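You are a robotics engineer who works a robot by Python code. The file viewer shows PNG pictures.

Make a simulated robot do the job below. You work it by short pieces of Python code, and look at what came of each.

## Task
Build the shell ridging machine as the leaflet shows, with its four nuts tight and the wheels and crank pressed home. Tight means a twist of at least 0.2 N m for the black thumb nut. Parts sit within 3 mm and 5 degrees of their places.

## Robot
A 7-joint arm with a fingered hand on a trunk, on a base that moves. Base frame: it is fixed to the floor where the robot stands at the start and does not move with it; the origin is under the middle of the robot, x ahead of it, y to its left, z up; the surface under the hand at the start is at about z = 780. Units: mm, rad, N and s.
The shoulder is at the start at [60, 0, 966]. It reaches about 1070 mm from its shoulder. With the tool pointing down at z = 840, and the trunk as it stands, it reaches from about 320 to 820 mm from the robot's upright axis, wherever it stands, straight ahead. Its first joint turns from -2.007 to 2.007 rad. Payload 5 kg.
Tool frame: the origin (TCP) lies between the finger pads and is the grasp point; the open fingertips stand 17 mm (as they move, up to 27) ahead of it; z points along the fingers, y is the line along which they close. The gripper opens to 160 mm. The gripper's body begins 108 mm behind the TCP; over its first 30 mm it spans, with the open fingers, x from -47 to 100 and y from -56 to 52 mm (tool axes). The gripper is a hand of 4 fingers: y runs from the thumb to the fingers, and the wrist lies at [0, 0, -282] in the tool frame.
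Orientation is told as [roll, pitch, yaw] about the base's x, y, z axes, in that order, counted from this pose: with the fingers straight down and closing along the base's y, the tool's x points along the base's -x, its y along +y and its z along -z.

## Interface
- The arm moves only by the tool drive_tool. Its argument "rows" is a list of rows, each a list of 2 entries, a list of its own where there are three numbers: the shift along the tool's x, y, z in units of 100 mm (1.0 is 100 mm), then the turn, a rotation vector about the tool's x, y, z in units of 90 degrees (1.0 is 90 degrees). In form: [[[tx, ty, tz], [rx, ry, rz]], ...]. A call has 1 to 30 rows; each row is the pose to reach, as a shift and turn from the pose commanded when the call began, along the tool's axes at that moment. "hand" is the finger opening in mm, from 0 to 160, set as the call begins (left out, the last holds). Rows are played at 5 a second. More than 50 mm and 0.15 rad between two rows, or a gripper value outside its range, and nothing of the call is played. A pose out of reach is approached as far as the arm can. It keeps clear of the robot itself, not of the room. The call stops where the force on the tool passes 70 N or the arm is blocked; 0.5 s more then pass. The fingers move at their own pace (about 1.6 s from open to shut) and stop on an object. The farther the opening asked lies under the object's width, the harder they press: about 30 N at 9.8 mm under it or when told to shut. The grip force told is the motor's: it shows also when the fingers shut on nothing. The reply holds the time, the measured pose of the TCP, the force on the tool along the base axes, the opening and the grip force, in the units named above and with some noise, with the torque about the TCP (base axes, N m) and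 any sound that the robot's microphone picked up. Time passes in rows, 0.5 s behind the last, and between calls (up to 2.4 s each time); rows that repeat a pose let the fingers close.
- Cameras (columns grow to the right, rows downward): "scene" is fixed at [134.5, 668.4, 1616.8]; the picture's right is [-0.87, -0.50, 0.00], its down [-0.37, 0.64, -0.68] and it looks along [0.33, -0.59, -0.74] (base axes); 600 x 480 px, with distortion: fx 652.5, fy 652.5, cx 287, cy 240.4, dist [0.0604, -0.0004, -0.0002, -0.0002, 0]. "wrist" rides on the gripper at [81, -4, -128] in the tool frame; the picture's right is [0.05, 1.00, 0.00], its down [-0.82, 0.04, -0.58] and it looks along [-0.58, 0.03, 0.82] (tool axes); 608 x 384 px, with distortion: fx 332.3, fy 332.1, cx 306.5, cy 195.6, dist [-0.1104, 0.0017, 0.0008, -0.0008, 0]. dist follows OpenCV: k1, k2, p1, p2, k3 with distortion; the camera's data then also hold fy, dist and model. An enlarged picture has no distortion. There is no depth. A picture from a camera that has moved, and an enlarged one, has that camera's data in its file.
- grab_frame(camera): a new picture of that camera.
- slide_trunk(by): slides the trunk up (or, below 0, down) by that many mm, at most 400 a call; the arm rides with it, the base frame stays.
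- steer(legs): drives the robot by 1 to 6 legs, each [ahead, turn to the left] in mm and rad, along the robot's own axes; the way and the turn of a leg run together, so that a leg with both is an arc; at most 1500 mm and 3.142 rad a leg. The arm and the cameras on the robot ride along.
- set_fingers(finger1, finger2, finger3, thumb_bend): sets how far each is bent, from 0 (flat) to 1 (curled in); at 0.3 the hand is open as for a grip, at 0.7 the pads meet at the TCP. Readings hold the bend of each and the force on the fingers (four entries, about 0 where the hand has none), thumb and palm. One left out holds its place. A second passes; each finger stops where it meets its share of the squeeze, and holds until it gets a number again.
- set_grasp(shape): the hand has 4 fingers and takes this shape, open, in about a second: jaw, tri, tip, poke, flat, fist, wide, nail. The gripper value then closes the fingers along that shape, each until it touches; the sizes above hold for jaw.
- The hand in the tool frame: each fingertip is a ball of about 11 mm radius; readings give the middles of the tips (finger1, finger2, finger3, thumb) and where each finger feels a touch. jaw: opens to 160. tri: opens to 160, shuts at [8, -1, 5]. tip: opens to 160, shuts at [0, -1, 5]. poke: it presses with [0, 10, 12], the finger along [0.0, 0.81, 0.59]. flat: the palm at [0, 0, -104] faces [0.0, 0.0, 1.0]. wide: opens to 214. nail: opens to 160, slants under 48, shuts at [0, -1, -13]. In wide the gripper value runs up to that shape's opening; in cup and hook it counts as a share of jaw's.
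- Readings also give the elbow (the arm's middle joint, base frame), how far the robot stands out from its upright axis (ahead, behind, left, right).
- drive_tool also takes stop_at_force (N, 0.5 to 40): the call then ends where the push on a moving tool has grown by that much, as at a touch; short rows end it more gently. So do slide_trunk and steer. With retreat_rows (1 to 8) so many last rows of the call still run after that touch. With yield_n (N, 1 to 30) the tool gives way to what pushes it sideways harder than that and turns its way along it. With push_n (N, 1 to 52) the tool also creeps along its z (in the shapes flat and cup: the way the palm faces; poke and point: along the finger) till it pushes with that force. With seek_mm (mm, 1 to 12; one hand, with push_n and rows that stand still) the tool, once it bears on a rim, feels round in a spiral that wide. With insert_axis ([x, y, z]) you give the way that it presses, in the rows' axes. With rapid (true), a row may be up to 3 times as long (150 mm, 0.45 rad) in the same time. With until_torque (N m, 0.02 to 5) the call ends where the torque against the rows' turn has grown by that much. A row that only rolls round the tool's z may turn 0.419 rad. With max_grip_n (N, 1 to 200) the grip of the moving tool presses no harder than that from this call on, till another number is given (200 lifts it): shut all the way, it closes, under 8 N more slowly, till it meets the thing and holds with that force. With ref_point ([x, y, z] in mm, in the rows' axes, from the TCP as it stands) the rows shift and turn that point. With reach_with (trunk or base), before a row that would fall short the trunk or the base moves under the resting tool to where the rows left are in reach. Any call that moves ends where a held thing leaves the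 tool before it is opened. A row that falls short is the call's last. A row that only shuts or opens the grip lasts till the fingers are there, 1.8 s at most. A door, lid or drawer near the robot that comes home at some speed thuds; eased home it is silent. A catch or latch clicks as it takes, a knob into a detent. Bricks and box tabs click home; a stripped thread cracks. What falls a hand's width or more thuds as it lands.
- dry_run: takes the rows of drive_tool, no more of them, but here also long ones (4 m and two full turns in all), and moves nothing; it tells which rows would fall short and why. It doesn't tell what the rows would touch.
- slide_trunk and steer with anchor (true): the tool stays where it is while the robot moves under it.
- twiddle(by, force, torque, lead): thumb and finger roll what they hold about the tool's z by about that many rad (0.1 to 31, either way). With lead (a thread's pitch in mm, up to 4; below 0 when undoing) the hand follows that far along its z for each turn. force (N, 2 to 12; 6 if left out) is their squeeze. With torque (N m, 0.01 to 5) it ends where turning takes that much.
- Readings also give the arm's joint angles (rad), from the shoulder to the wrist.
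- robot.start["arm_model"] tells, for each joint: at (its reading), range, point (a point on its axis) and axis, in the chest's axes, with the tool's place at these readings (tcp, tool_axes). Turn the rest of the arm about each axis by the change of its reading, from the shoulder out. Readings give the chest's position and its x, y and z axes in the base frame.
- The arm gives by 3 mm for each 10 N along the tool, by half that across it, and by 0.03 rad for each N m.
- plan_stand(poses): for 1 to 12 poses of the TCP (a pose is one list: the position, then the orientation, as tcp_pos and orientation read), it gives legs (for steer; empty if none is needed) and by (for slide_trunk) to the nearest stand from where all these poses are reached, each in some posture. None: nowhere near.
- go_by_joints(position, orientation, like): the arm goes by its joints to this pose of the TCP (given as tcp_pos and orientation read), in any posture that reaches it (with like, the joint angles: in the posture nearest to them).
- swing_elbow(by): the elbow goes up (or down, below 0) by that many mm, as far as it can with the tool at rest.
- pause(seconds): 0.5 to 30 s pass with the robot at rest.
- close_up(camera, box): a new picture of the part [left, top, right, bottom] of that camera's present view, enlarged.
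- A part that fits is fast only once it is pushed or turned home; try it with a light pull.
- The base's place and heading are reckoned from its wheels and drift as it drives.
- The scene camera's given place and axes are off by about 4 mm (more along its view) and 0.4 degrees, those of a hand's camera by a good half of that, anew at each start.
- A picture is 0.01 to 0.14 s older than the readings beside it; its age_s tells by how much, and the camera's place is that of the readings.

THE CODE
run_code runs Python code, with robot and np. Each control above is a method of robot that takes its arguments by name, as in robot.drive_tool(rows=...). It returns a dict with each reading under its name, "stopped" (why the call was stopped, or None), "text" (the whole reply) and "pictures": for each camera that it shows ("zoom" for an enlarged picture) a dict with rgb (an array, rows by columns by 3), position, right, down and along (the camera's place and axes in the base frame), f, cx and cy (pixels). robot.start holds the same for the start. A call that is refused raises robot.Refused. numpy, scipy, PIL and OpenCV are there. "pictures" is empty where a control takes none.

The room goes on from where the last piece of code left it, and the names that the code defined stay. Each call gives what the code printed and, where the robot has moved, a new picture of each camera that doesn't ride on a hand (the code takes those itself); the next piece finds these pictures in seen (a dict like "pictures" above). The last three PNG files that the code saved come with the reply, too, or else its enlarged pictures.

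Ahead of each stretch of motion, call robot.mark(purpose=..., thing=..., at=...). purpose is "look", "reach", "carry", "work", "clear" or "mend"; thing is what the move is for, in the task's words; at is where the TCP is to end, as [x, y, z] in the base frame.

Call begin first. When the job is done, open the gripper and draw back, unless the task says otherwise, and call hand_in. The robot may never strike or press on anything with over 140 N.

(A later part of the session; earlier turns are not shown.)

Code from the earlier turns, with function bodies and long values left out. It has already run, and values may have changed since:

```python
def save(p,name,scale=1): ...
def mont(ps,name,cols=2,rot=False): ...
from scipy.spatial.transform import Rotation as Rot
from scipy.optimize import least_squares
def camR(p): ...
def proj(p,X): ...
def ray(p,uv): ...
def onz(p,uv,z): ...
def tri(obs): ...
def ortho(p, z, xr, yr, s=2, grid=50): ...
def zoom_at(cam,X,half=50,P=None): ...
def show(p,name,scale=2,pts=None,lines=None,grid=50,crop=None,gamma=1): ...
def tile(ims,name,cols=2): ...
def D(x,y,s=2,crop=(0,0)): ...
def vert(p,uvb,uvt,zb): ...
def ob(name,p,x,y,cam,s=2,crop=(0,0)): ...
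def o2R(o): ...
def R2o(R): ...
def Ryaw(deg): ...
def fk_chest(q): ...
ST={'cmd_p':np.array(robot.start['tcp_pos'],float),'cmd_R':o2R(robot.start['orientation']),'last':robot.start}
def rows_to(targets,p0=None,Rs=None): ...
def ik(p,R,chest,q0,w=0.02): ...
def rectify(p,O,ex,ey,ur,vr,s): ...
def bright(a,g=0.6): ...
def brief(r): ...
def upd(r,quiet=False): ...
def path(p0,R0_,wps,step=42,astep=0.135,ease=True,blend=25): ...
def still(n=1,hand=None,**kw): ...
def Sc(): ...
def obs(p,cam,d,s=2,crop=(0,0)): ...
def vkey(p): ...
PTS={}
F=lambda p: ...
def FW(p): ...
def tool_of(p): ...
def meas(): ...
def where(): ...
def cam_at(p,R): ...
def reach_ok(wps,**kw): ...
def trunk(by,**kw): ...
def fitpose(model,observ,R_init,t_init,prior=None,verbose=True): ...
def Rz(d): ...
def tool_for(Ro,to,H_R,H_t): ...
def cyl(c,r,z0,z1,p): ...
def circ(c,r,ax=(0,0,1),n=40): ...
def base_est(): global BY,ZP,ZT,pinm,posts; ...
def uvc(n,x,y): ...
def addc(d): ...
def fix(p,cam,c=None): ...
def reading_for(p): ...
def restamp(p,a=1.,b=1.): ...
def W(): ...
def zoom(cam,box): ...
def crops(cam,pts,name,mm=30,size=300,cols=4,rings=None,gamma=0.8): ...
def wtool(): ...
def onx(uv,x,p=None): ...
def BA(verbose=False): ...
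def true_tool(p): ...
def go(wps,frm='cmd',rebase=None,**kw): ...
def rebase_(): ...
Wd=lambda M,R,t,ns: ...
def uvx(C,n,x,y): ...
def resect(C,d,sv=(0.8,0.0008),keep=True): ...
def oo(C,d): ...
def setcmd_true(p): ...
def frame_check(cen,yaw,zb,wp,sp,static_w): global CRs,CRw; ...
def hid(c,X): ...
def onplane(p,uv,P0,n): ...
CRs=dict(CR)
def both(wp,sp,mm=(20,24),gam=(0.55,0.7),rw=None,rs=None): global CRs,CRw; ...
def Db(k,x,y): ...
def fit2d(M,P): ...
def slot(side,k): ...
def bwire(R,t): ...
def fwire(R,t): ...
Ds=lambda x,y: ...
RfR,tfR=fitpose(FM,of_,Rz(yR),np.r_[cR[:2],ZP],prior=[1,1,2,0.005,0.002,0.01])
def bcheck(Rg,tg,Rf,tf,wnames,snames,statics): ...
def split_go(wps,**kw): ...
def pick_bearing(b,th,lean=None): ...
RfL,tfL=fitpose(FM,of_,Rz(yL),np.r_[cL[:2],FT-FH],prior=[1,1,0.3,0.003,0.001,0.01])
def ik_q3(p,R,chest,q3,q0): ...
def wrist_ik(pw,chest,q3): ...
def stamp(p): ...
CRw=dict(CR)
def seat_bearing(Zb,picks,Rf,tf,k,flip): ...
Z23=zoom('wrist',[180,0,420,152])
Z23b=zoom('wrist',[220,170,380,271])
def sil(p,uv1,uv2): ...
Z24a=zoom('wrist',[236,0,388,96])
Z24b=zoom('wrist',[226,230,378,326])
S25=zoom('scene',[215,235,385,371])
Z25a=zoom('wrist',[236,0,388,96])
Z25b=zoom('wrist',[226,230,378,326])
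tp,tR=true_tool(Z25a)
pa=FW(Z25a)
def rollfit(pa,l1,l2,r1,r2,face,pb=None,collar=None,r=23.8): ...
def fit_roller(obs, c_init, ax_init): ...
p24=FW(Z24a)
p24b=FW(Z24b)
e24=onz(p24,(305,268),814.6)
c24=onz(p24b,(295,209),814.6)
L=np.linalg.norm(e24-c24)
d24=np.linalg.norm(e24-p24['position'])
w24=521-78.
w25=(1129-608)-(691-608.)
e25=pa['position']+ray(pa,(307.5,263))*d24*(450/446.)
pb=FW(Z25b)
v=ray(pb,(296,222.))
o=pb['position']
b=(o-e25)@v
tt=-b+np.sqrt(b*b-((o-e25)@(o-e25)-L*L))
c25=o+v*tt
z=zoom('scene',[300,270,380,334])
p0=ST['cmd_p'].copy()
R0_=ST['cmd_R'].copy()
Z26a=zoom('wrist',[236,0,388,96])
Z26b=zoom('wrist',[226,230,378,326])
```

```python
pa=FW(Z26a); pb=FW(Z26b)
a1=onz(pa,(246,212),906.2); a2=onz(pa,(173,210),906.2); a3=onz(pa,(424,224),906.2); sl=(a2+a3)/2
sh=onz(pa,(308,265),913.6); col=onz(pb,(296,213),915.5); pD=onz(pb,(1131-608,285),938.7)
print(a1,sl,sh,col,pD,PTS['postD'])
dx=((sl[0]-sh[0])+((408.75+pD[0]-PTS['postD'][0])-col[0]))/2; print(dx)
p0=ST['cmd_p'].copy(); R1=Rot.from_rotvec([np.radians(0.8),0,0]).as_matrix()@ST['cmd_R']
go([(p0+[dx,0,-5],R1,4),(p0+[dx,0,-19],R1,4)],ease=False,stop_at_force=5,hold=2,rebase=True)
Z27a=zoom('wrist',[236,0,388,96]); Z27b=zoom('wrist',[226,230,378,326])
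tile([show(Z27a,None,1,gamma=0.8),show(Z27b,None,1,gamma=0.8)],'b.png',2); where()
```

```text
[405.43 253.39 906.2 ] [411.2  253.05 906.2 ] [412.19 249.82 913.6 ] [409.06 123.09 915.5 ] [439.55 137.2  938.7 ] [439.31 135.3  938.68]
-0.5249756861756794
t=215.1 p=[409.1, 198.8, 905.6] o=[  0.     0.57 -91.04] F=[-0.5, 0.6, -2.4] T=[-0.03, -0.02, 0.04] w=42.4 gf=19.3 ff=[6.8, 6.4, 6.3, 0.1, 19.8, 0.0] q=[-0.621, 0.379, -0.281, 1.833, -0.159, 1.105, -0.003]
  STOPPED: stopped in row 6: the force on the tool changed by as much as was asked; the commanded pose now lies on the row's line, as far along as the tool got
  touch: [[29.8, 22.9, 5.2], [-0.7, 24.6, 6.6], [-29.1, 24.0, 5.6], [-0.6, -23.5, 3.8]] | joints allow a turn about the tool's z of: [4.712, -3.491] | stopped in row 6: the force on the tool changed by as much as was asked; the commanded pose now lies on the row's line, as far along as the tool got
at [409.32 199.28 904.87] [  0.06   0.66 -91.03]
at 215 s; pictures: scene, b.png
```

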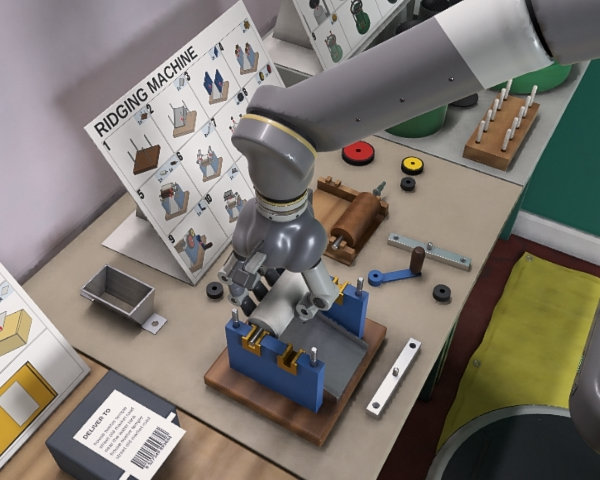

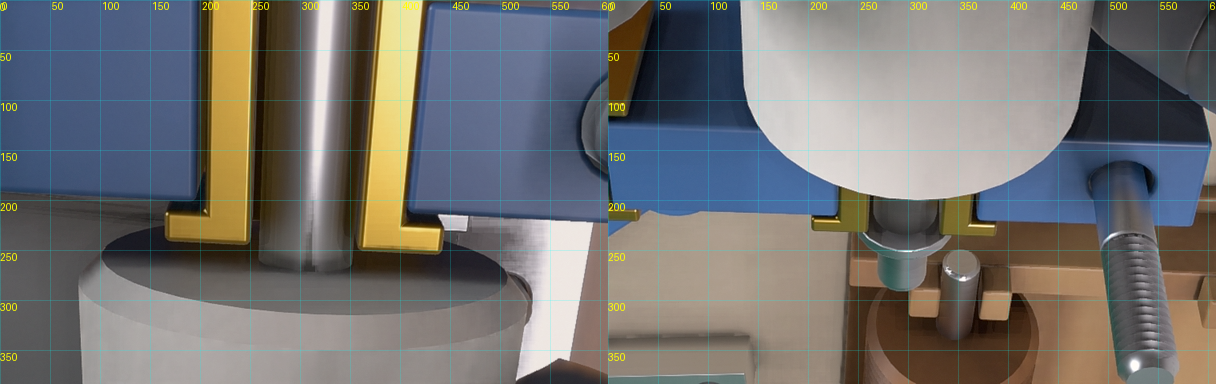

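```python
p0=ST['cmd_p'].copy(); R1=ST['cmd_R'].copy()
go([(p0+[0,0,-5],R1,1.3)],ease=False,stop_at_force=4,hold=2,rebase=True)
Z27a=zoom('wrist',[236,0,388,96]); Z27b=zoom('wrist',[226,230,378,326])
tile([show(Z27a,None,1,gamma=0.8),show(Z27b,None,1,gamma=0.8)],'b.png',2); where()
```

```text
t=216.3 p=[409.2, 199.2, 905.7] o=[  0.     0.57 -90.99] F=[-0.7, 0.0, -3.0] T=[0.03, 0.01, 0.09] w=42.4 gf=19.6 ff=[6.7, 6.5, 6.4, 0.0, 20.0, 0.0] q=[-0.621, 0.38, -0.279, 1.831, -0.161, 1.105, -0.003]
  STOPPED: stopped in row 3: the force on the tool changed by as much as was asked; the commanded pose now lies on the row's line, as far along as the tool got
  touch: [[30.0, 24.1, 6.1], [0.7, 24.0, 6.1], [-29.7, 24.9, 5.6], [0.2, -23.0, 4.4]] | joints allow a turn about the tool's z of: [4.712, -3.491] | stopped in row 3: the force on the tool changed by as much as was asked; the commanded pose now lies on the row's line, as far along as the tool got
at [409.43 199.68 904.97] [  0.05   0.66 -90.99]
at 216 s; pictures: scene, b.png
```

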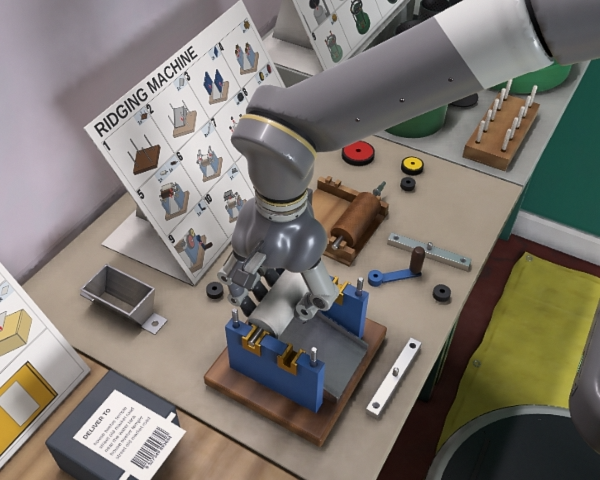

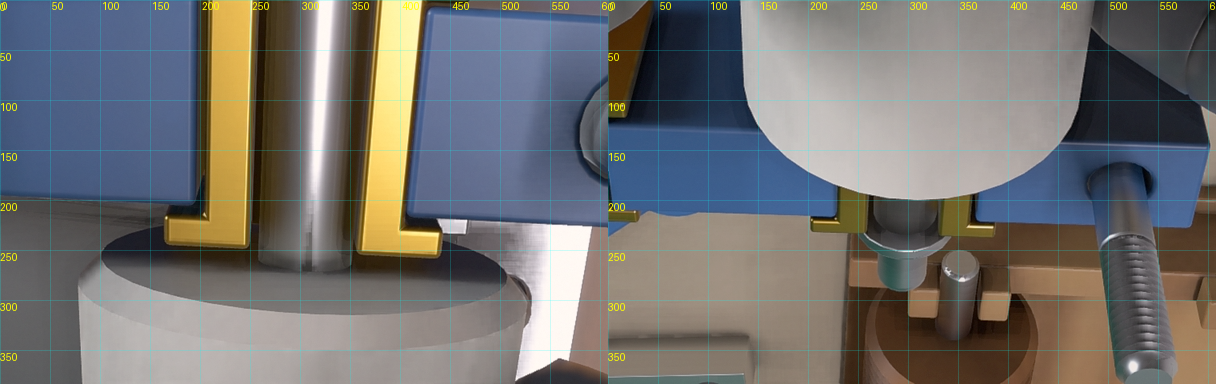

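```python
z=zoom('scene',[222,312,302,376]); show(z,'a.png',2,gamma=0.6,lines=[circ([411.5,276,898.2],5,(0.018,1,0))])
```

```text
at 216 s; pictures: a.png
```

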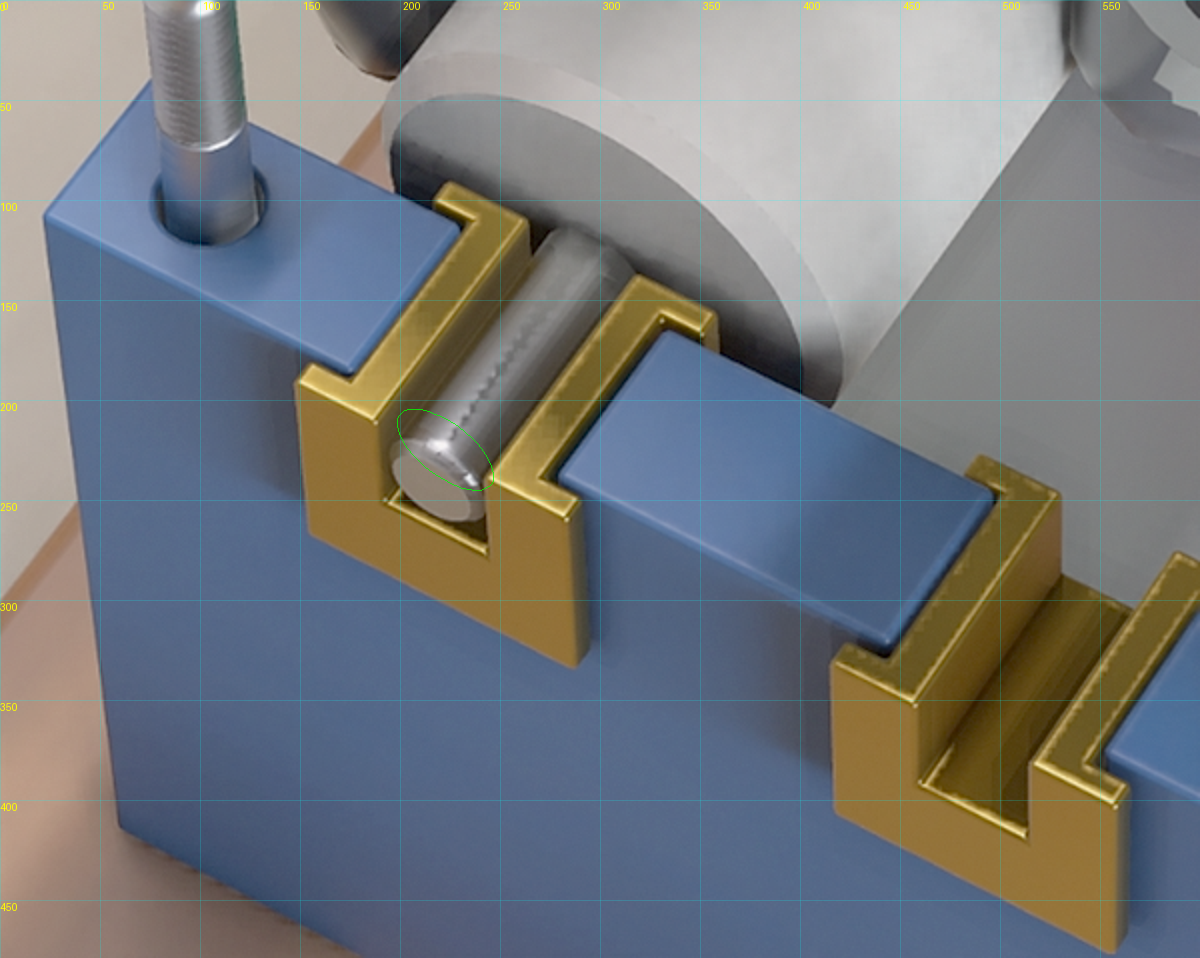

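```python
ps=F(z)
t1=onz(ps,D(376,421),906.3); b1=onplane(ps,D(386,503),t1,np.array([0.018,1,0])); b2=onplane(ps,D(488,554),t1,np.array([0.018,1,0]))
print(t1,b1,b2)
for zz in [898,899,900,901]: print(onz(ps,D(440,488),zz))
print(onplane(ps,D(440,488),(b1+b2)/2,np.array([1,-0.018,0])))
```

```text
[416.57 276.33 906.3 ] [416.23 276.34 894.  ] [405.75 276.53 894.11]
[411.41 274.91 898.  ]
[411.02 275.46 899.  ]
[410.63 276.01 900.  ]
[410.25 276.56 901.  ]
[410.97 275.53 899.12]
at 216 s; pictures: none, as the robot has not moved
```

```python
p0=ST['cmd_p'].copy(); R1=ST['cmd_R'].copy()
robot.mark(purpose='clear',thing='white roller',at=list(p0+[0,0,70]))
go([(p0+[0,0,-1],R1,1.3)],ease=False,hold=1,hand=60)
Z28a=zoom('wrist',[236,0,388,96]); Z28b=zoom('wrist',[226,230,378,326])
print(ST['last']['gripper_width'])
Gb=np.array([423.2,-74.5,818.6]); Rg=Ryaw(-92.25)
robot.mark(purpose='reach',thing='brown roller',at=list(Gb))
wps=[(p0+[0,0,30],R1,20),(p0+[0,-15,72],Rg,42),(np.array([415,60,975.]),Rg,45),(np.array([423.2,-55,915.]),Rg,42),(Gb+[0,0,42],Rg,30),(Gb,Rg,18)]
split_go(wps,hold=2)
W28=W(); show(W28,'a.png',2,gamma=0.8); where()
show(zoom('scene',[215,235,385,371]),'b.png',2,gamma=0.8)
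```

```text
t=217.1 p=[410.1, 199.8, 903.0] o=[  0.11   0.57 -91.04] F=[0.6, 0.1, -0.3] T=[-0.01, 0.02, 0.01] w=49.4 gf=0.1 ff=[0.0, 0.1, 0.0, 0.0, 0.0, 0.0] q=[-0.621, 0.382, -0.279, 1.833, -0.159, 1.101, -0.002]
  joints allow a turn about the tool's z of: [4.712, -3.491]
49.4
t=220.7 p=[424.1, -74.5, 818.5] o=[ -0.06   0.   -92.25] F=[-1.3, 0.4, -0.2] T=[0.02, 0.0, 0.0] w=59.2 gf=0.2 ff=[0.0, 0.0, 0.1, 0.0, 0.1, 0.0] q=[-0.173, 0.49, -0.387, 1.953, 0.037, 0.871, -0.564]
  mean force: [-0.29, -0.11, 0.0] | joints allow a turn about the tool's z of: [5.236, -3.142]
at [423.81 -74.57 818.82] [  0.01  -0.05 -92.09]
at 221 s; pictures: scene, a.png, b.png
```

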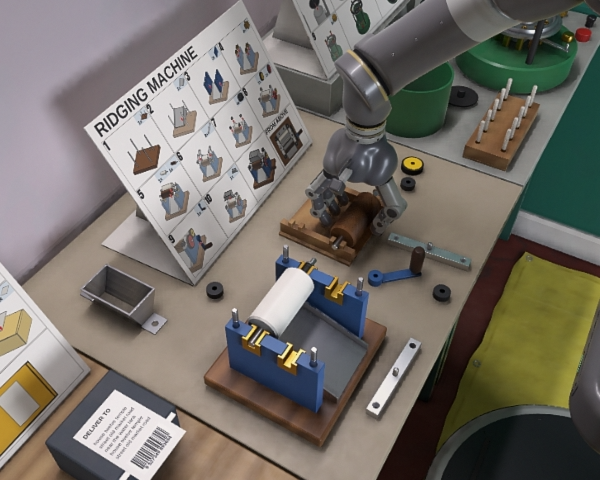

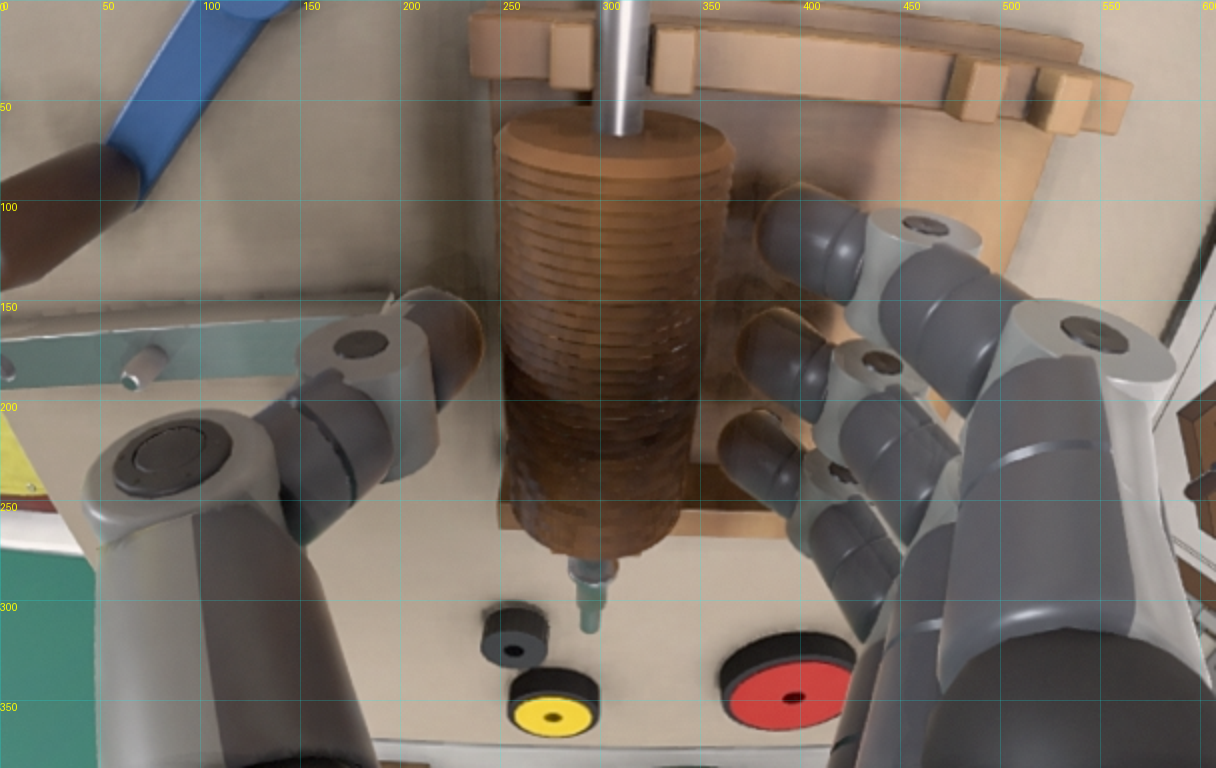

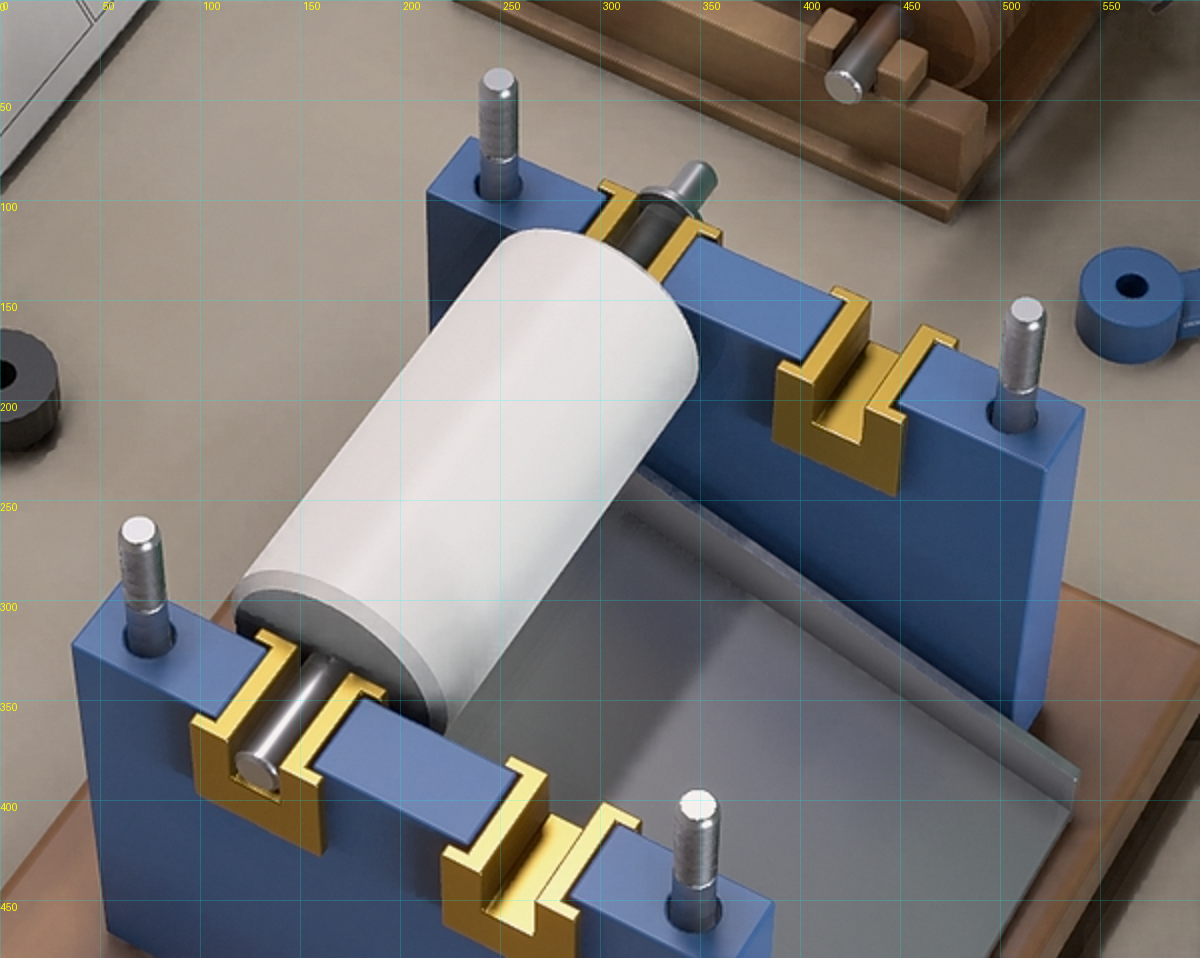

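```python
p0=ST['cmd_p'].copy(); 
r=go([(p0+[-1.0,0,0],ST['cmd_R'],2)],ease=False,hold=3,hand=36,max_grip_n=36)
print(r['fingertips'])
Z29a=zoom('wrist',[236,0,388,96]); Z29b=zoom('wrist',[226,230,378,326])
tile([show(Z24a,None,1,gamma=0.8),show(Z29a,None,1,gamma=0.7),show(Z24b,None,1,gamma=0.8),show(Z29b,None,1,gamma=0.7)],'b.png',2); where()
nR=tfR+RfR@np.array([-27,0,0]); nL=tfL+RfL@np.array([-27,0,0]); Cb=(nR+nL)/2; Cb[2]=899; print(nR,nL,Cb)
def Rtilt(yaw,th):
    R=Ryaw(yaw); return Rot.from_rotvec(-R[:,0]*np.radians(th)).as_matrix()@R
Rt=Rtilt(-91.05,52); print(Rt)
Hc=np.array([1.3,-0.75,3.5]); Tb=Cb-Rt@Hc
wps=[(p0+[0,0,22],Rg,14),(p0+[-6,12,110],Rtilt(-92,8),42),(np.array([385,30,1000.]),Rtilt(-91,28),42),(np.array([Tb[0]+3,Tb[1]-40,1003.]),Rtilt(-91,48),42),(np.array([Tb[0],Tb[1],975.]),Rt,30),(Tb+[0,0,36],Rt,20),(Tb,Rt,20)]
r=go(wps,dry=True)
```

```text
t=222.0 p=[422.4, -74.1, 819.2] o=[ -0.06   0.   -92.25] F=[-1.1, 0.2, 0.3] T=[0.0, 0.0, 0.0] w=43.3 gf=25.1 ff=[7.6, 7.9, 7.0, 0.0, 23.2, 0.0] q=[-0.175, 0.489, -0.389, 1.957, 0.035, 0.869, -0.56]
  mean force: [-0.6, -0.11, 0.46] | touch: [[29.3, 24.4, 5.0], [0.1, 23.2, 4.9], [-30.4, 24.5, 5.1], [-0.2, -23.4, 4.4]] | joints allow a turn about the tool's z of: [5.236, -3.142]
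[[30.4, 33.0, 6.7], [0.4, 32.1, 6.9], [-29.8, 31.4, 5.9], [-0.1, -32.3, 2.7]]
at [422.65 -74.04 819.31] [  0.02  -0.03 -92.1 ]
[355.01 137.27 807.72] [357.35 264.45 807.81] [356.18 200.86 899.  ]
[[ 0.02  0.62  0.79]
 [ 1.   -0.01 -0.01]
 [-0.    0.79 -0.62]]
16 rows; would fall short: row 14, 15, 16 (row 14: joint 4 at its end (1 is at the shoulder); short by 10.0 mm and 0.0 rad; the last pose is in reach with the trunk moved by -50.0 mm; with reach_with the robot looks for a place from which the rows are in reach)
fingertips at the last pose, as now bent (base frame): [[380.0, 228.0, 923.0], [379.0, 198.0, 922.0], [378.0, 168.0, 922.0], [337.0, 199.0, 874.0]]
at 222 s; pictures: scene, b.png
```

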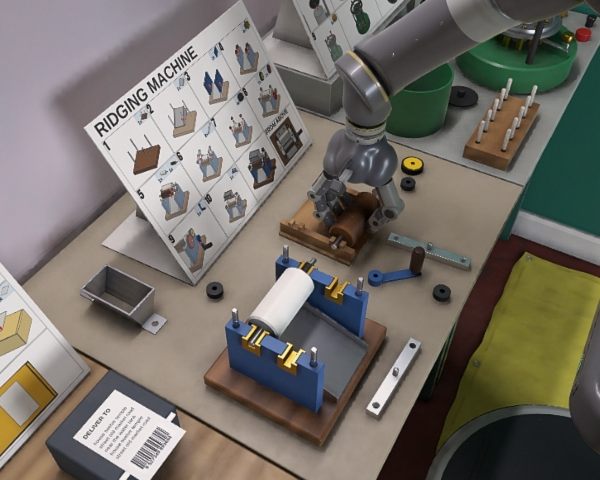

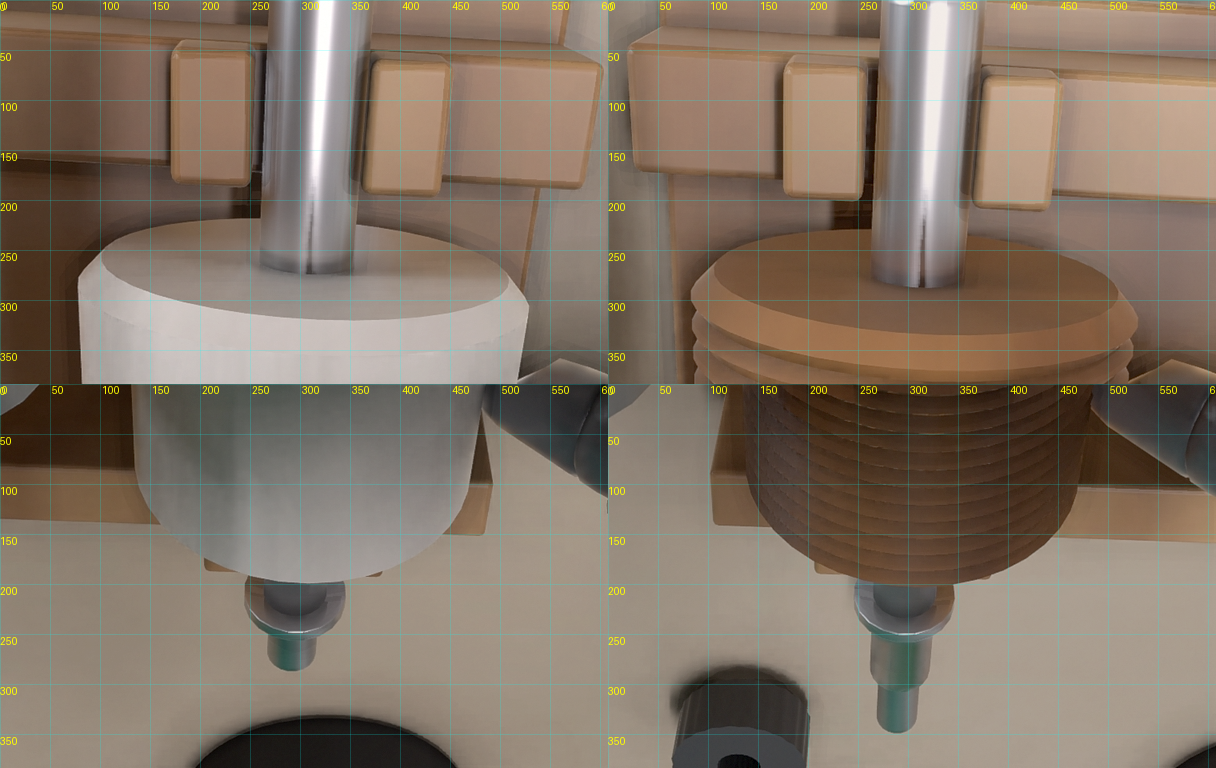

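```python
Hc=np.array([-1.2,-0.4,4.4]); Tb=Cb-Rt@Hc; print(Tb)
robot.mark(purpose='carry',thing='brown roller',at=list(Tb))
p0=ST['cmd_p'].copy()
wps=[(p0+[0,0,22],Rg,14),(p0+[-6,12,110],Rtilt(-92,8),42),(np.array([388,30,995.]),Rtilt(-91,26),42),(np.array([Tb[0]+4,Tb[1]-50,1008.]),Rtilt(-91,46),42),(Tb+[0,0,103],Rt,30)]
r=split_go(wps,hold=1)
if r and not r['stopped']:
    trunk(-62)
print(ST['last']['fingertips'],ST['last']['elbow'])
W30=W(); show(W30,'a.png',2,gamma=0.8); where()
show(zoom('scene',[215,235,385,371]),'b.png',2,gamma=0.8)
```

```text
[352.98 202.12 902.02]
t=225.9 p=[353.9, 200.1, 1001.1] o=[ 51.97   0.   -91.27] F=[0.4, 0.0, -2.7] T=[0.02, 0.04, -0.02] w=43.0 gf=21.6 ff=[6.8, 6.7, 6.6, 0.0, 22.0, 0.0] q=[-0.038, -0.192, 0.707, 2.508, -1.564, 0.559, 1.881]
  touch: [[29.5, 24.0, 5.5], [-0.4, 23.7, 4.4], [-30.3, 23.8, 4.4], [0.2, -22.7, 3.5]] | joints allow a turn about the tool's z of: [1.047, -4.887]
t=227.3 p=[353.7, 199.7, 938.4] o=[ 51.97   0.   -91.27] F=[0.0, 0.1, -1.7] T=[0.02, 0.01, -0.02] w=43.1 gf=21.5 ff=[6.5, 7.0, 6.8, 0.1, 21.9, 0.0] q=[-0.047, -0.192, 0.698, 2.508, -1.562, 0.56, 1.878]
  touch: [[29.9, 24.8, 5.3], [0.0, 24.0, 5.3], [-30.5, 23.9, 5.0], [0.1, -22.8, 4.0]]
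[[30.2, 32.2, 6.2], [0.4, 32.1, 6.9], [-29.8, 31.4, 5.9], [-0.5, -32.3, 3.3]] [-115.8, 25.4, 1362.1]
at [353.98 200.34 938.58] [ 51.94  -0.08 -91.18]
at 227 s; pictures: scene, a.png, b.png
```

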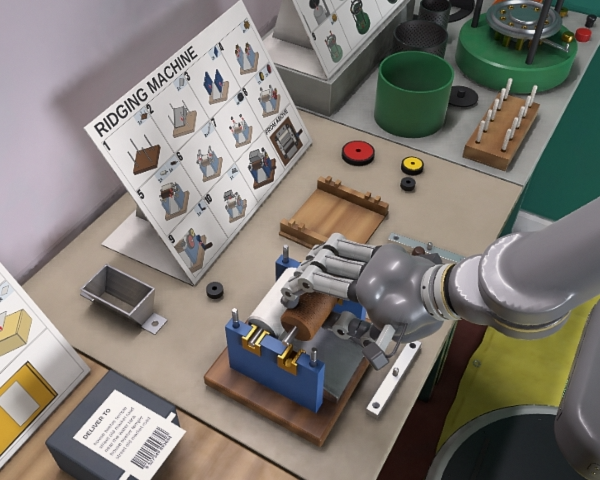

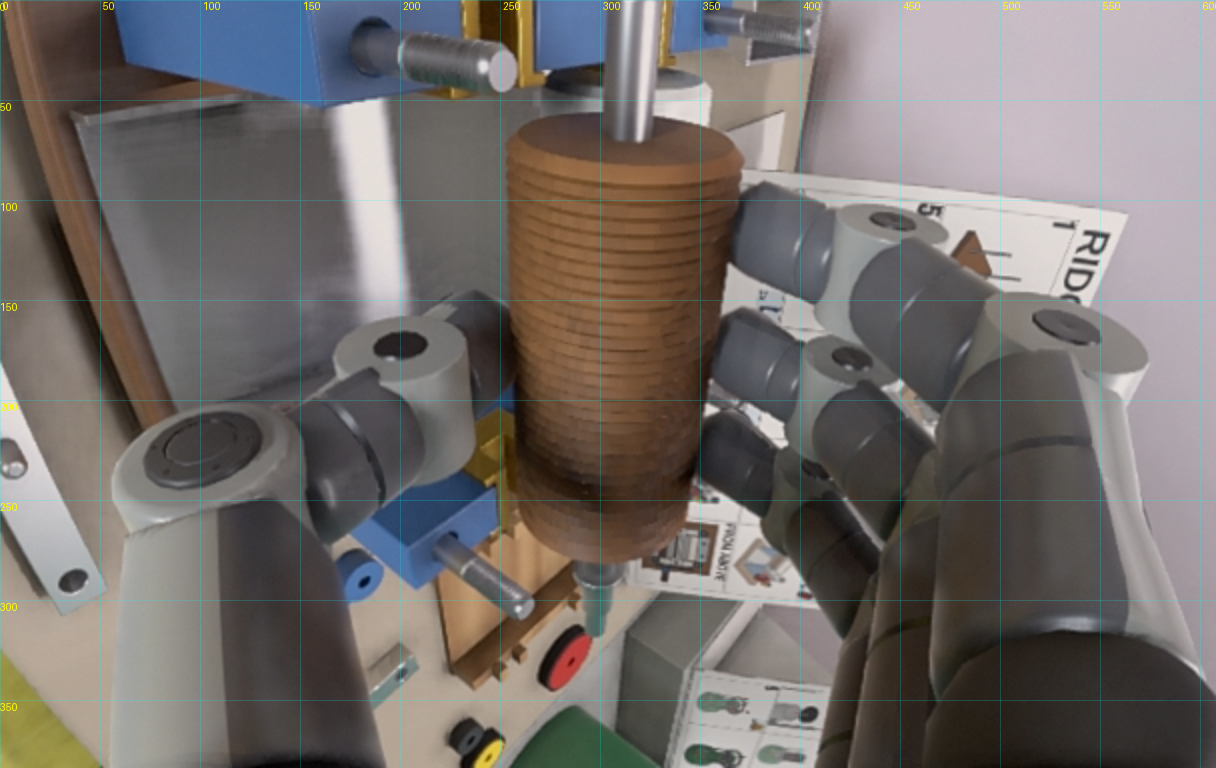

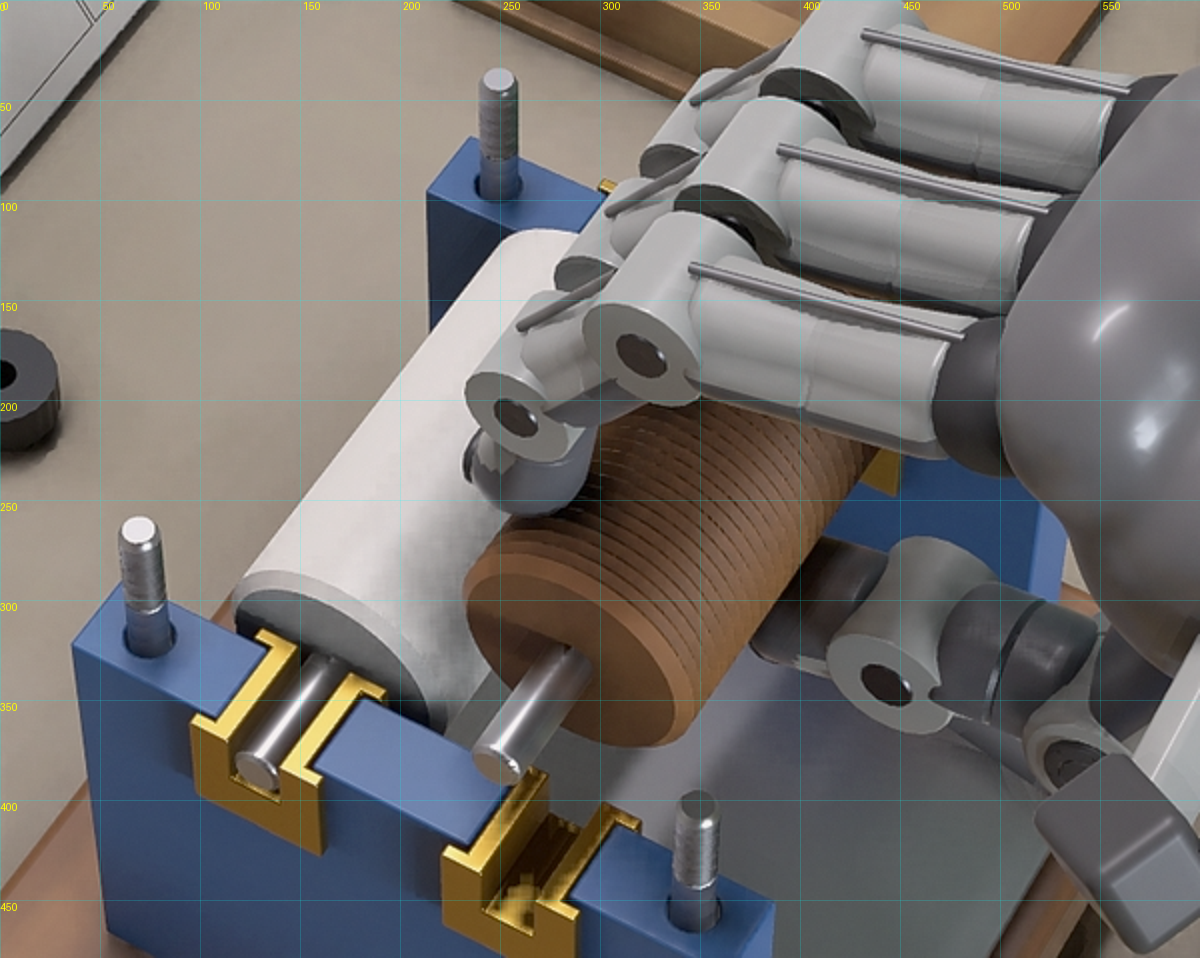

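```python
Z30a=zoom('wrist',[236,0,388,96]); Z30b=zoom('wrist',[226,230,378,326])
both({k:PTS[k] for k in ['postA','postB','postC','bar1_h1','crank_h','red','yel','bar2_h1']},{'bend':np.array([358.2,276,935.5]),'postB':PTS['postB']})
tile([show(Z29a,None,1,gamma=0.7),show(Z30a,None,1,gamma=0.7),show(Z29b,None,1,gamma=0.7),show(Z30b,None,1,gamma=0.7)],'b.png',2)
```

```text
at 227 s; pictures: c.png, b.png
```

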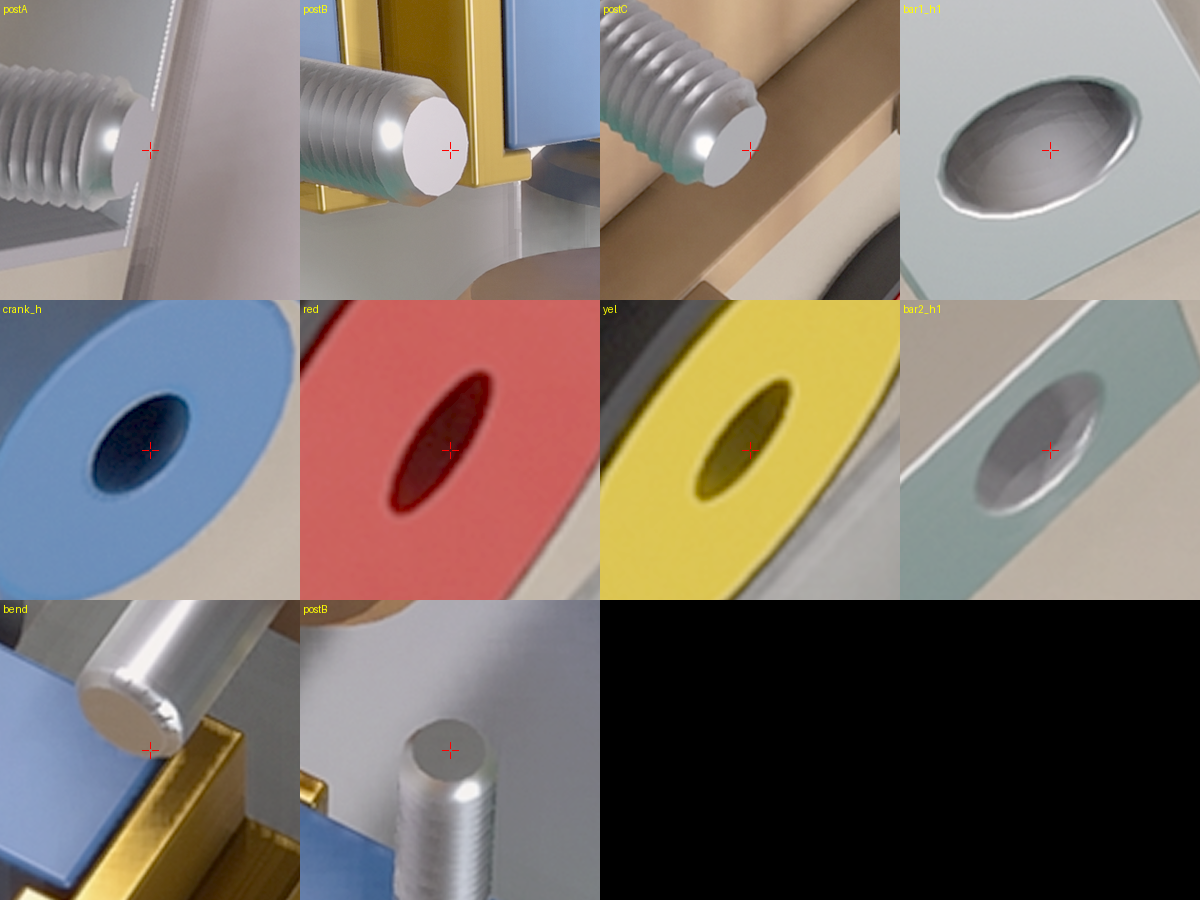

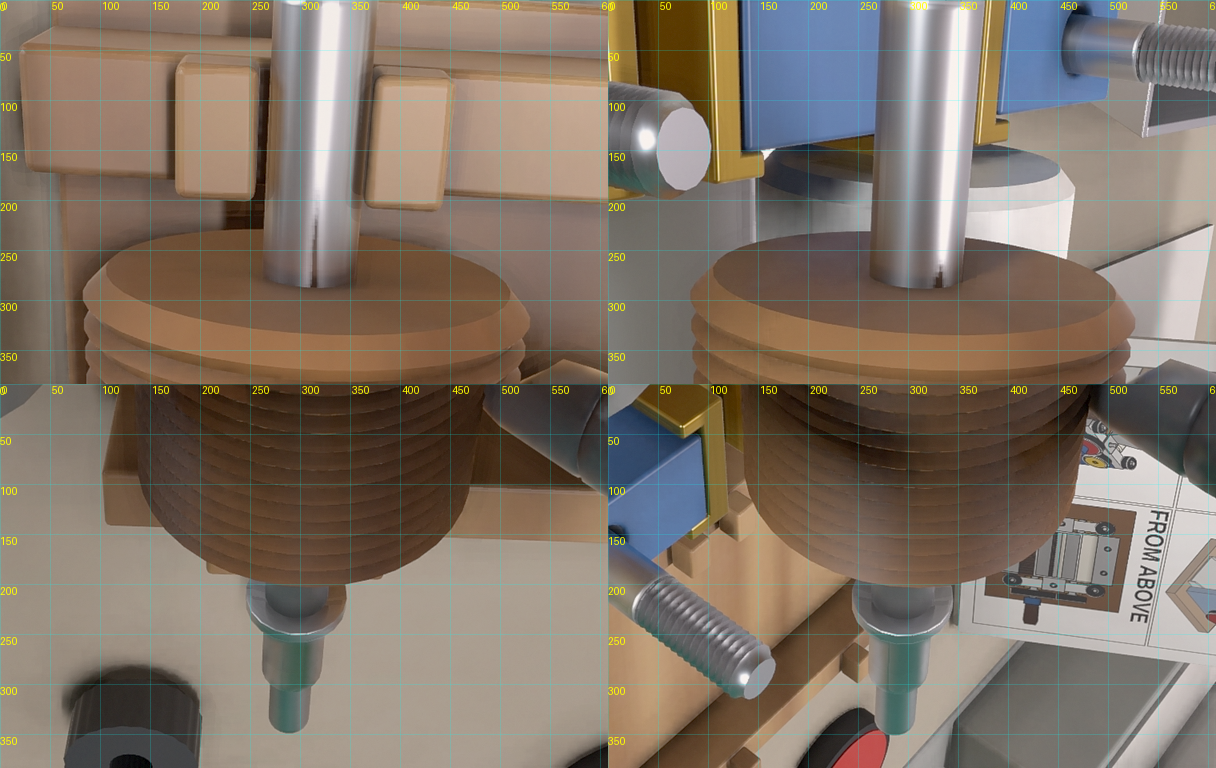

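```python
resect(CRw,{'postA':(133,147),'postB':(436,147),'postC':(735,146),'bar1_h1':(1038,146),'crank_h':(140,444),'red':(441,443),'yel':(743,440),'bar2_h1':(1040,443)},keep=False)
t29,R29=true_tool(Z29a); e29=onz(FW(Z29a),(308.5,282),814.6); c29=onz(FW(Z29b),(297,211),814.6)
eh=R29.T@(e29-t29)+[0,-0.2,0]; ch=R29.T@(c29-t29)+[0,-0.3,0]; print('in hand',eh,ch,np.linalg.norm(eh-ch))
t30,R30=true_tool(Z30a); print(t30,np.degrees(R2o(R30)))
e30=t30+R30@eh; c30=t30+R30@ch; print('left face',e30,'collar',c30)
a=(e30-c30)/np.linalg.norm(e30-c30); print(a)
end_s=ray(F(CRs['bend'][0]),uvx(CRs,'bend',127,717))
X,res=tri([(F(CRs['bend'][0]),uvx(CRs,'bend',127,717)),(FW(Z30a),(322,-8))]); print('shaft end by both',X,res, 'by model',e30+a*25.3)
pa=FW(Z30a); print('near-left bearing inner top corners',onz(pa,(110,182),906.3),onz(pa,(155,177),906.3))
pb=FW(Z30b); print('right bearing outer corner',onz(pb,(116,131),906.3),onz(pb,(88,153),906.3))
lineX=lambda y,a_=nR,b_=nL: a_[0]+(y-a_[1])*(b_[0]-a_[0])/(b_[1]-a_[1])
print('slot x at',lineX(e30[1]),lineX(c30[1]))
```

```text
view [ 1.05  0.19 -0.13] [ 0.03  0.03 -0.03] res [ 0.12 -0.07 -0.09  0.04  0.09 -0.05  0.16 -0.02 -0.09  0.05 -0.02 -0.1  -0.12  0.11 -0.02  0.04]
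in hand [48.51  0.74  4.69] [-78.64  -0.05   4.75] 127.15005663905949
[354.38 200.24 939.51] [ 51.93  -0.06 -91.22]
left face [359.57 248.65 937.15] collar [356.42 121.54 936.63]
[0.02 1.   0.  ]
shaft end by both [361.02 274.75 936.39] [0.06 0.06] by model [360.2  273.94 937.25]
near-left bearing inner top corners [361.63 253.71 906.3 ] [369.35 253.27 906.3 ]
right bearing outer corner [347.68 125.8  906.3 ] [341.52 125.92 906.3 ]
slot x at 357.05576401442937 354.7252699432186
at 227 s; pictures: none, as the robot has not moved
```

```python
ps=F(z)
for n,uv in [('L out slot+x',(916,703)),('L out slot-x',(1037,762)),('L out fl+x',(832,661)),('L out fl-x',(1122,807)),('L in slot+x',(1061,494)),('L in slot-x',(1176,551)),('L in fl+x',(981,454))]:
    print(n,onz(ps,D(*uv),906.3))
ps=F(S25)
for n,uv in [('R in slot-x',(866,404)),('R in fl-x',(904,421)),('R out slot-x',(923,322)),('R out fl-x',(960,340))]:
    print(n,onz(ps,D(*uv),906.3))
show(S25,'a.png',6,crop=[400,140,520,260],gamma=0.7,grid=10)
```

```text
L out slot+x [362.15 278.14 906.3 ]
L out slot-x [350.49 278.18 906.3 ]
L out fl+x [370.36 278.02 906.3 ]
L out fl-x [342.21 278.51 906.3 ]
L in slot+x [361.67 254.   906.3 ]
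L in slot-x [350.36 254.23 906.3 ]
L in fl+x [369.62 253.81 906.3 ]
R in slot-x [349.6  149.12 906.3 ]
R in fl-x [341.31 149.27 906.3 ]
R out slot-x [348.94 125.2  906.3 ]
R out fl-x [340.6  125.75 906.3 ]
at 227 s; pictures: a.png
```

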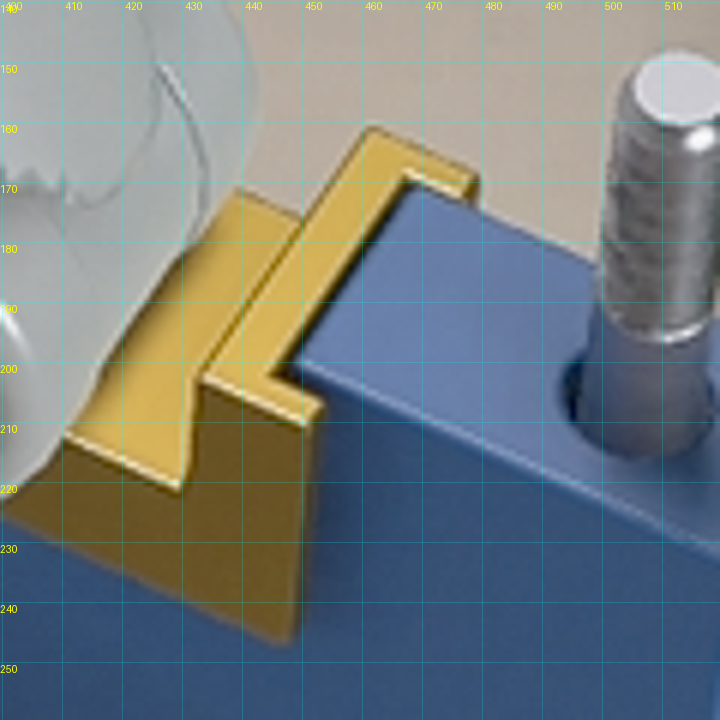

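```python
rebase_()
pm,Rm=ST['cmd_p'].copy(),ST['cmd_R'].copy(); print(pm)
R1=Rz(0.9)@Rm
go([(pm+[-3.5,2.7,-3],R1,4),(pm+[-3.5,2.7,-23],R1,5)],ease=False,stop_at_force=4,hold=3)
Z31a=zoom('wrist',[236,0,388,96]); Z31b=zoom('wrist',[226,230,378,326]); where()
both({k:PTS[k] for k in ['postA','postB','postC','bar1_h1']},{'bend':np.array([356.3,276.8,914]),'postB':PTS['postB']})
tile([show(Z31a,None,1,gamma=0.7),show(Z31b,None,1,gamma=0.7)],'b.png',2)
```

```text
[353.98 200.34 938.58]
t=229.2 p=[352.3, 204.5, 915.2] o=[ 51.91   0.11 -90.3 ] F=[0.3, 0.9, -2.9] T=[0.02, 0.03, -0.01] w=43.0 gf=20.9 ff=[6.5, 6.9, 6.8, 0.0, 21.8, 0.0] q=[-0.04, -0.127, 0.735, 2.539, -1.737, 0.6, 2.042]
  mean force: [0.06, -0.05, -2.3] | touch: [[30.9, 24.0, 5.1], [-0.4, 24.8, 4.5], [-30.1, 24.3, 4.6], [0.7, -22.3, 4.1]] | joints allow a turn about the tool's z of: [0.873, -5.061]
at [352.12 204.84 915.2 ] [ 51.88   0.09 -90.31]
at 229 s; pictures: scene, c.png, b.png
```

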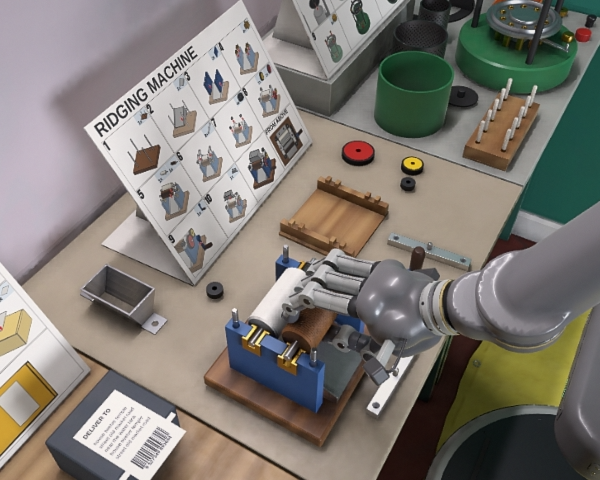

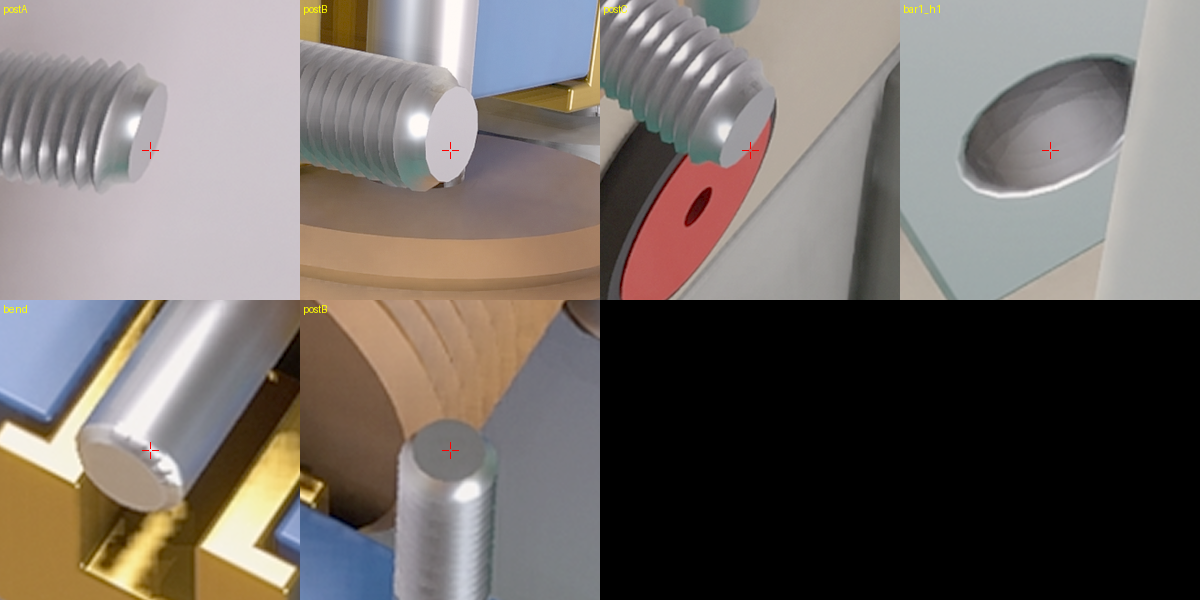

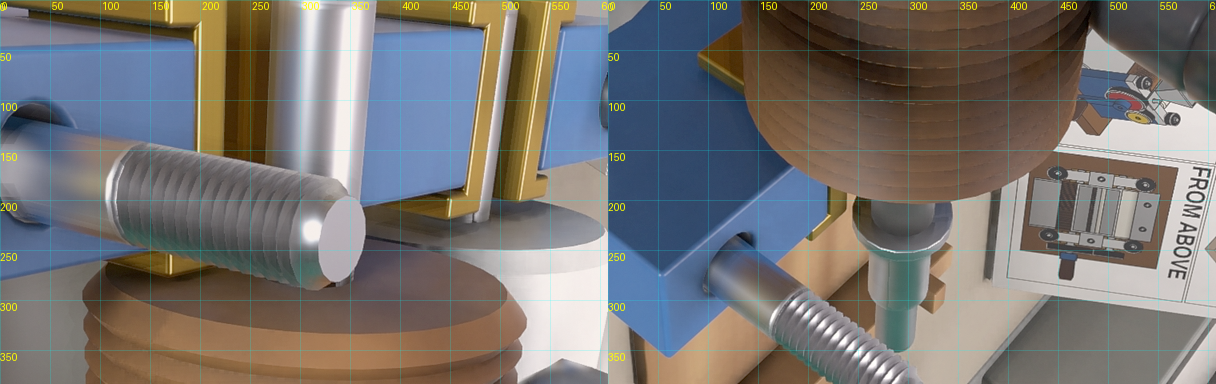

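```python
resect(CRw,{'postA':(148,132),'postB':(451,134),'postC':(747,126),'bar1_h1':(1051,125)},keep=False)
t31,R31=true_tool(Z31a); print(t31,np.degrees(R2o(R31)))
e31=t31+R31@eh; c31=t31+R31@ch; print('left face',e31,'collar',c31)
print('scene end',onz(F(CRs['bend'][0]),uvx(CRs,'bend',128,470),e31[2]-0.3))
# pitch
pz=FW(CRw['postA'][0]); im=np.asarray(pz['rgb']).astype(float).mean(2)
from scipy.ndimage import map_coordinates
v=pz['position']-PTS['postA']; v[2]=0; v/=np.linalg.norm(v)
zs=np.linspace(921,936,600); P=np.array([[*(PTS['postA'][:2]+v[:2]*3.7),zz] for zz in zs]); uv=proj(pz,P)
prof=map_coordinates(im,[uv[:,1],uv[:,0]],order=1,mode='nearest'); prof-=np.polyval(np.polyfit(zs-928,prof,4),zs-928)
ps_=np.linspace(0.7,2.2,301); A=[abs((prof*np.exp(2j*np.pi*zs/p_)).sum()) for p_ in ps_]; print('pitch',ps_[np.argmax(A)])
zz=zoom('wrist',[400,0,552,96]); ZF=zoom('wrist',[318,258,388,314]); show(ZF,'a.png',2,grid=0); show(Z31a,'b.png',2,gamma=0.8)
```

```text
view [ 0.03  1.29 -0.31] [ 0.03 -0.02  0.04] res [-0.04  0.03 -0.13 -0.15  0.09  0.09  0.07  0.08]
[351.37 203.91 915.93] [ 51.88   0.05 -90.3 ]
left face [355.77 252.4  913.65] collar [354.66 125.25 912.9 ]
scene end [357.12 278.93 913.35]
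pitch 1.25
at 229 s; pictures: a.png, b.png
```

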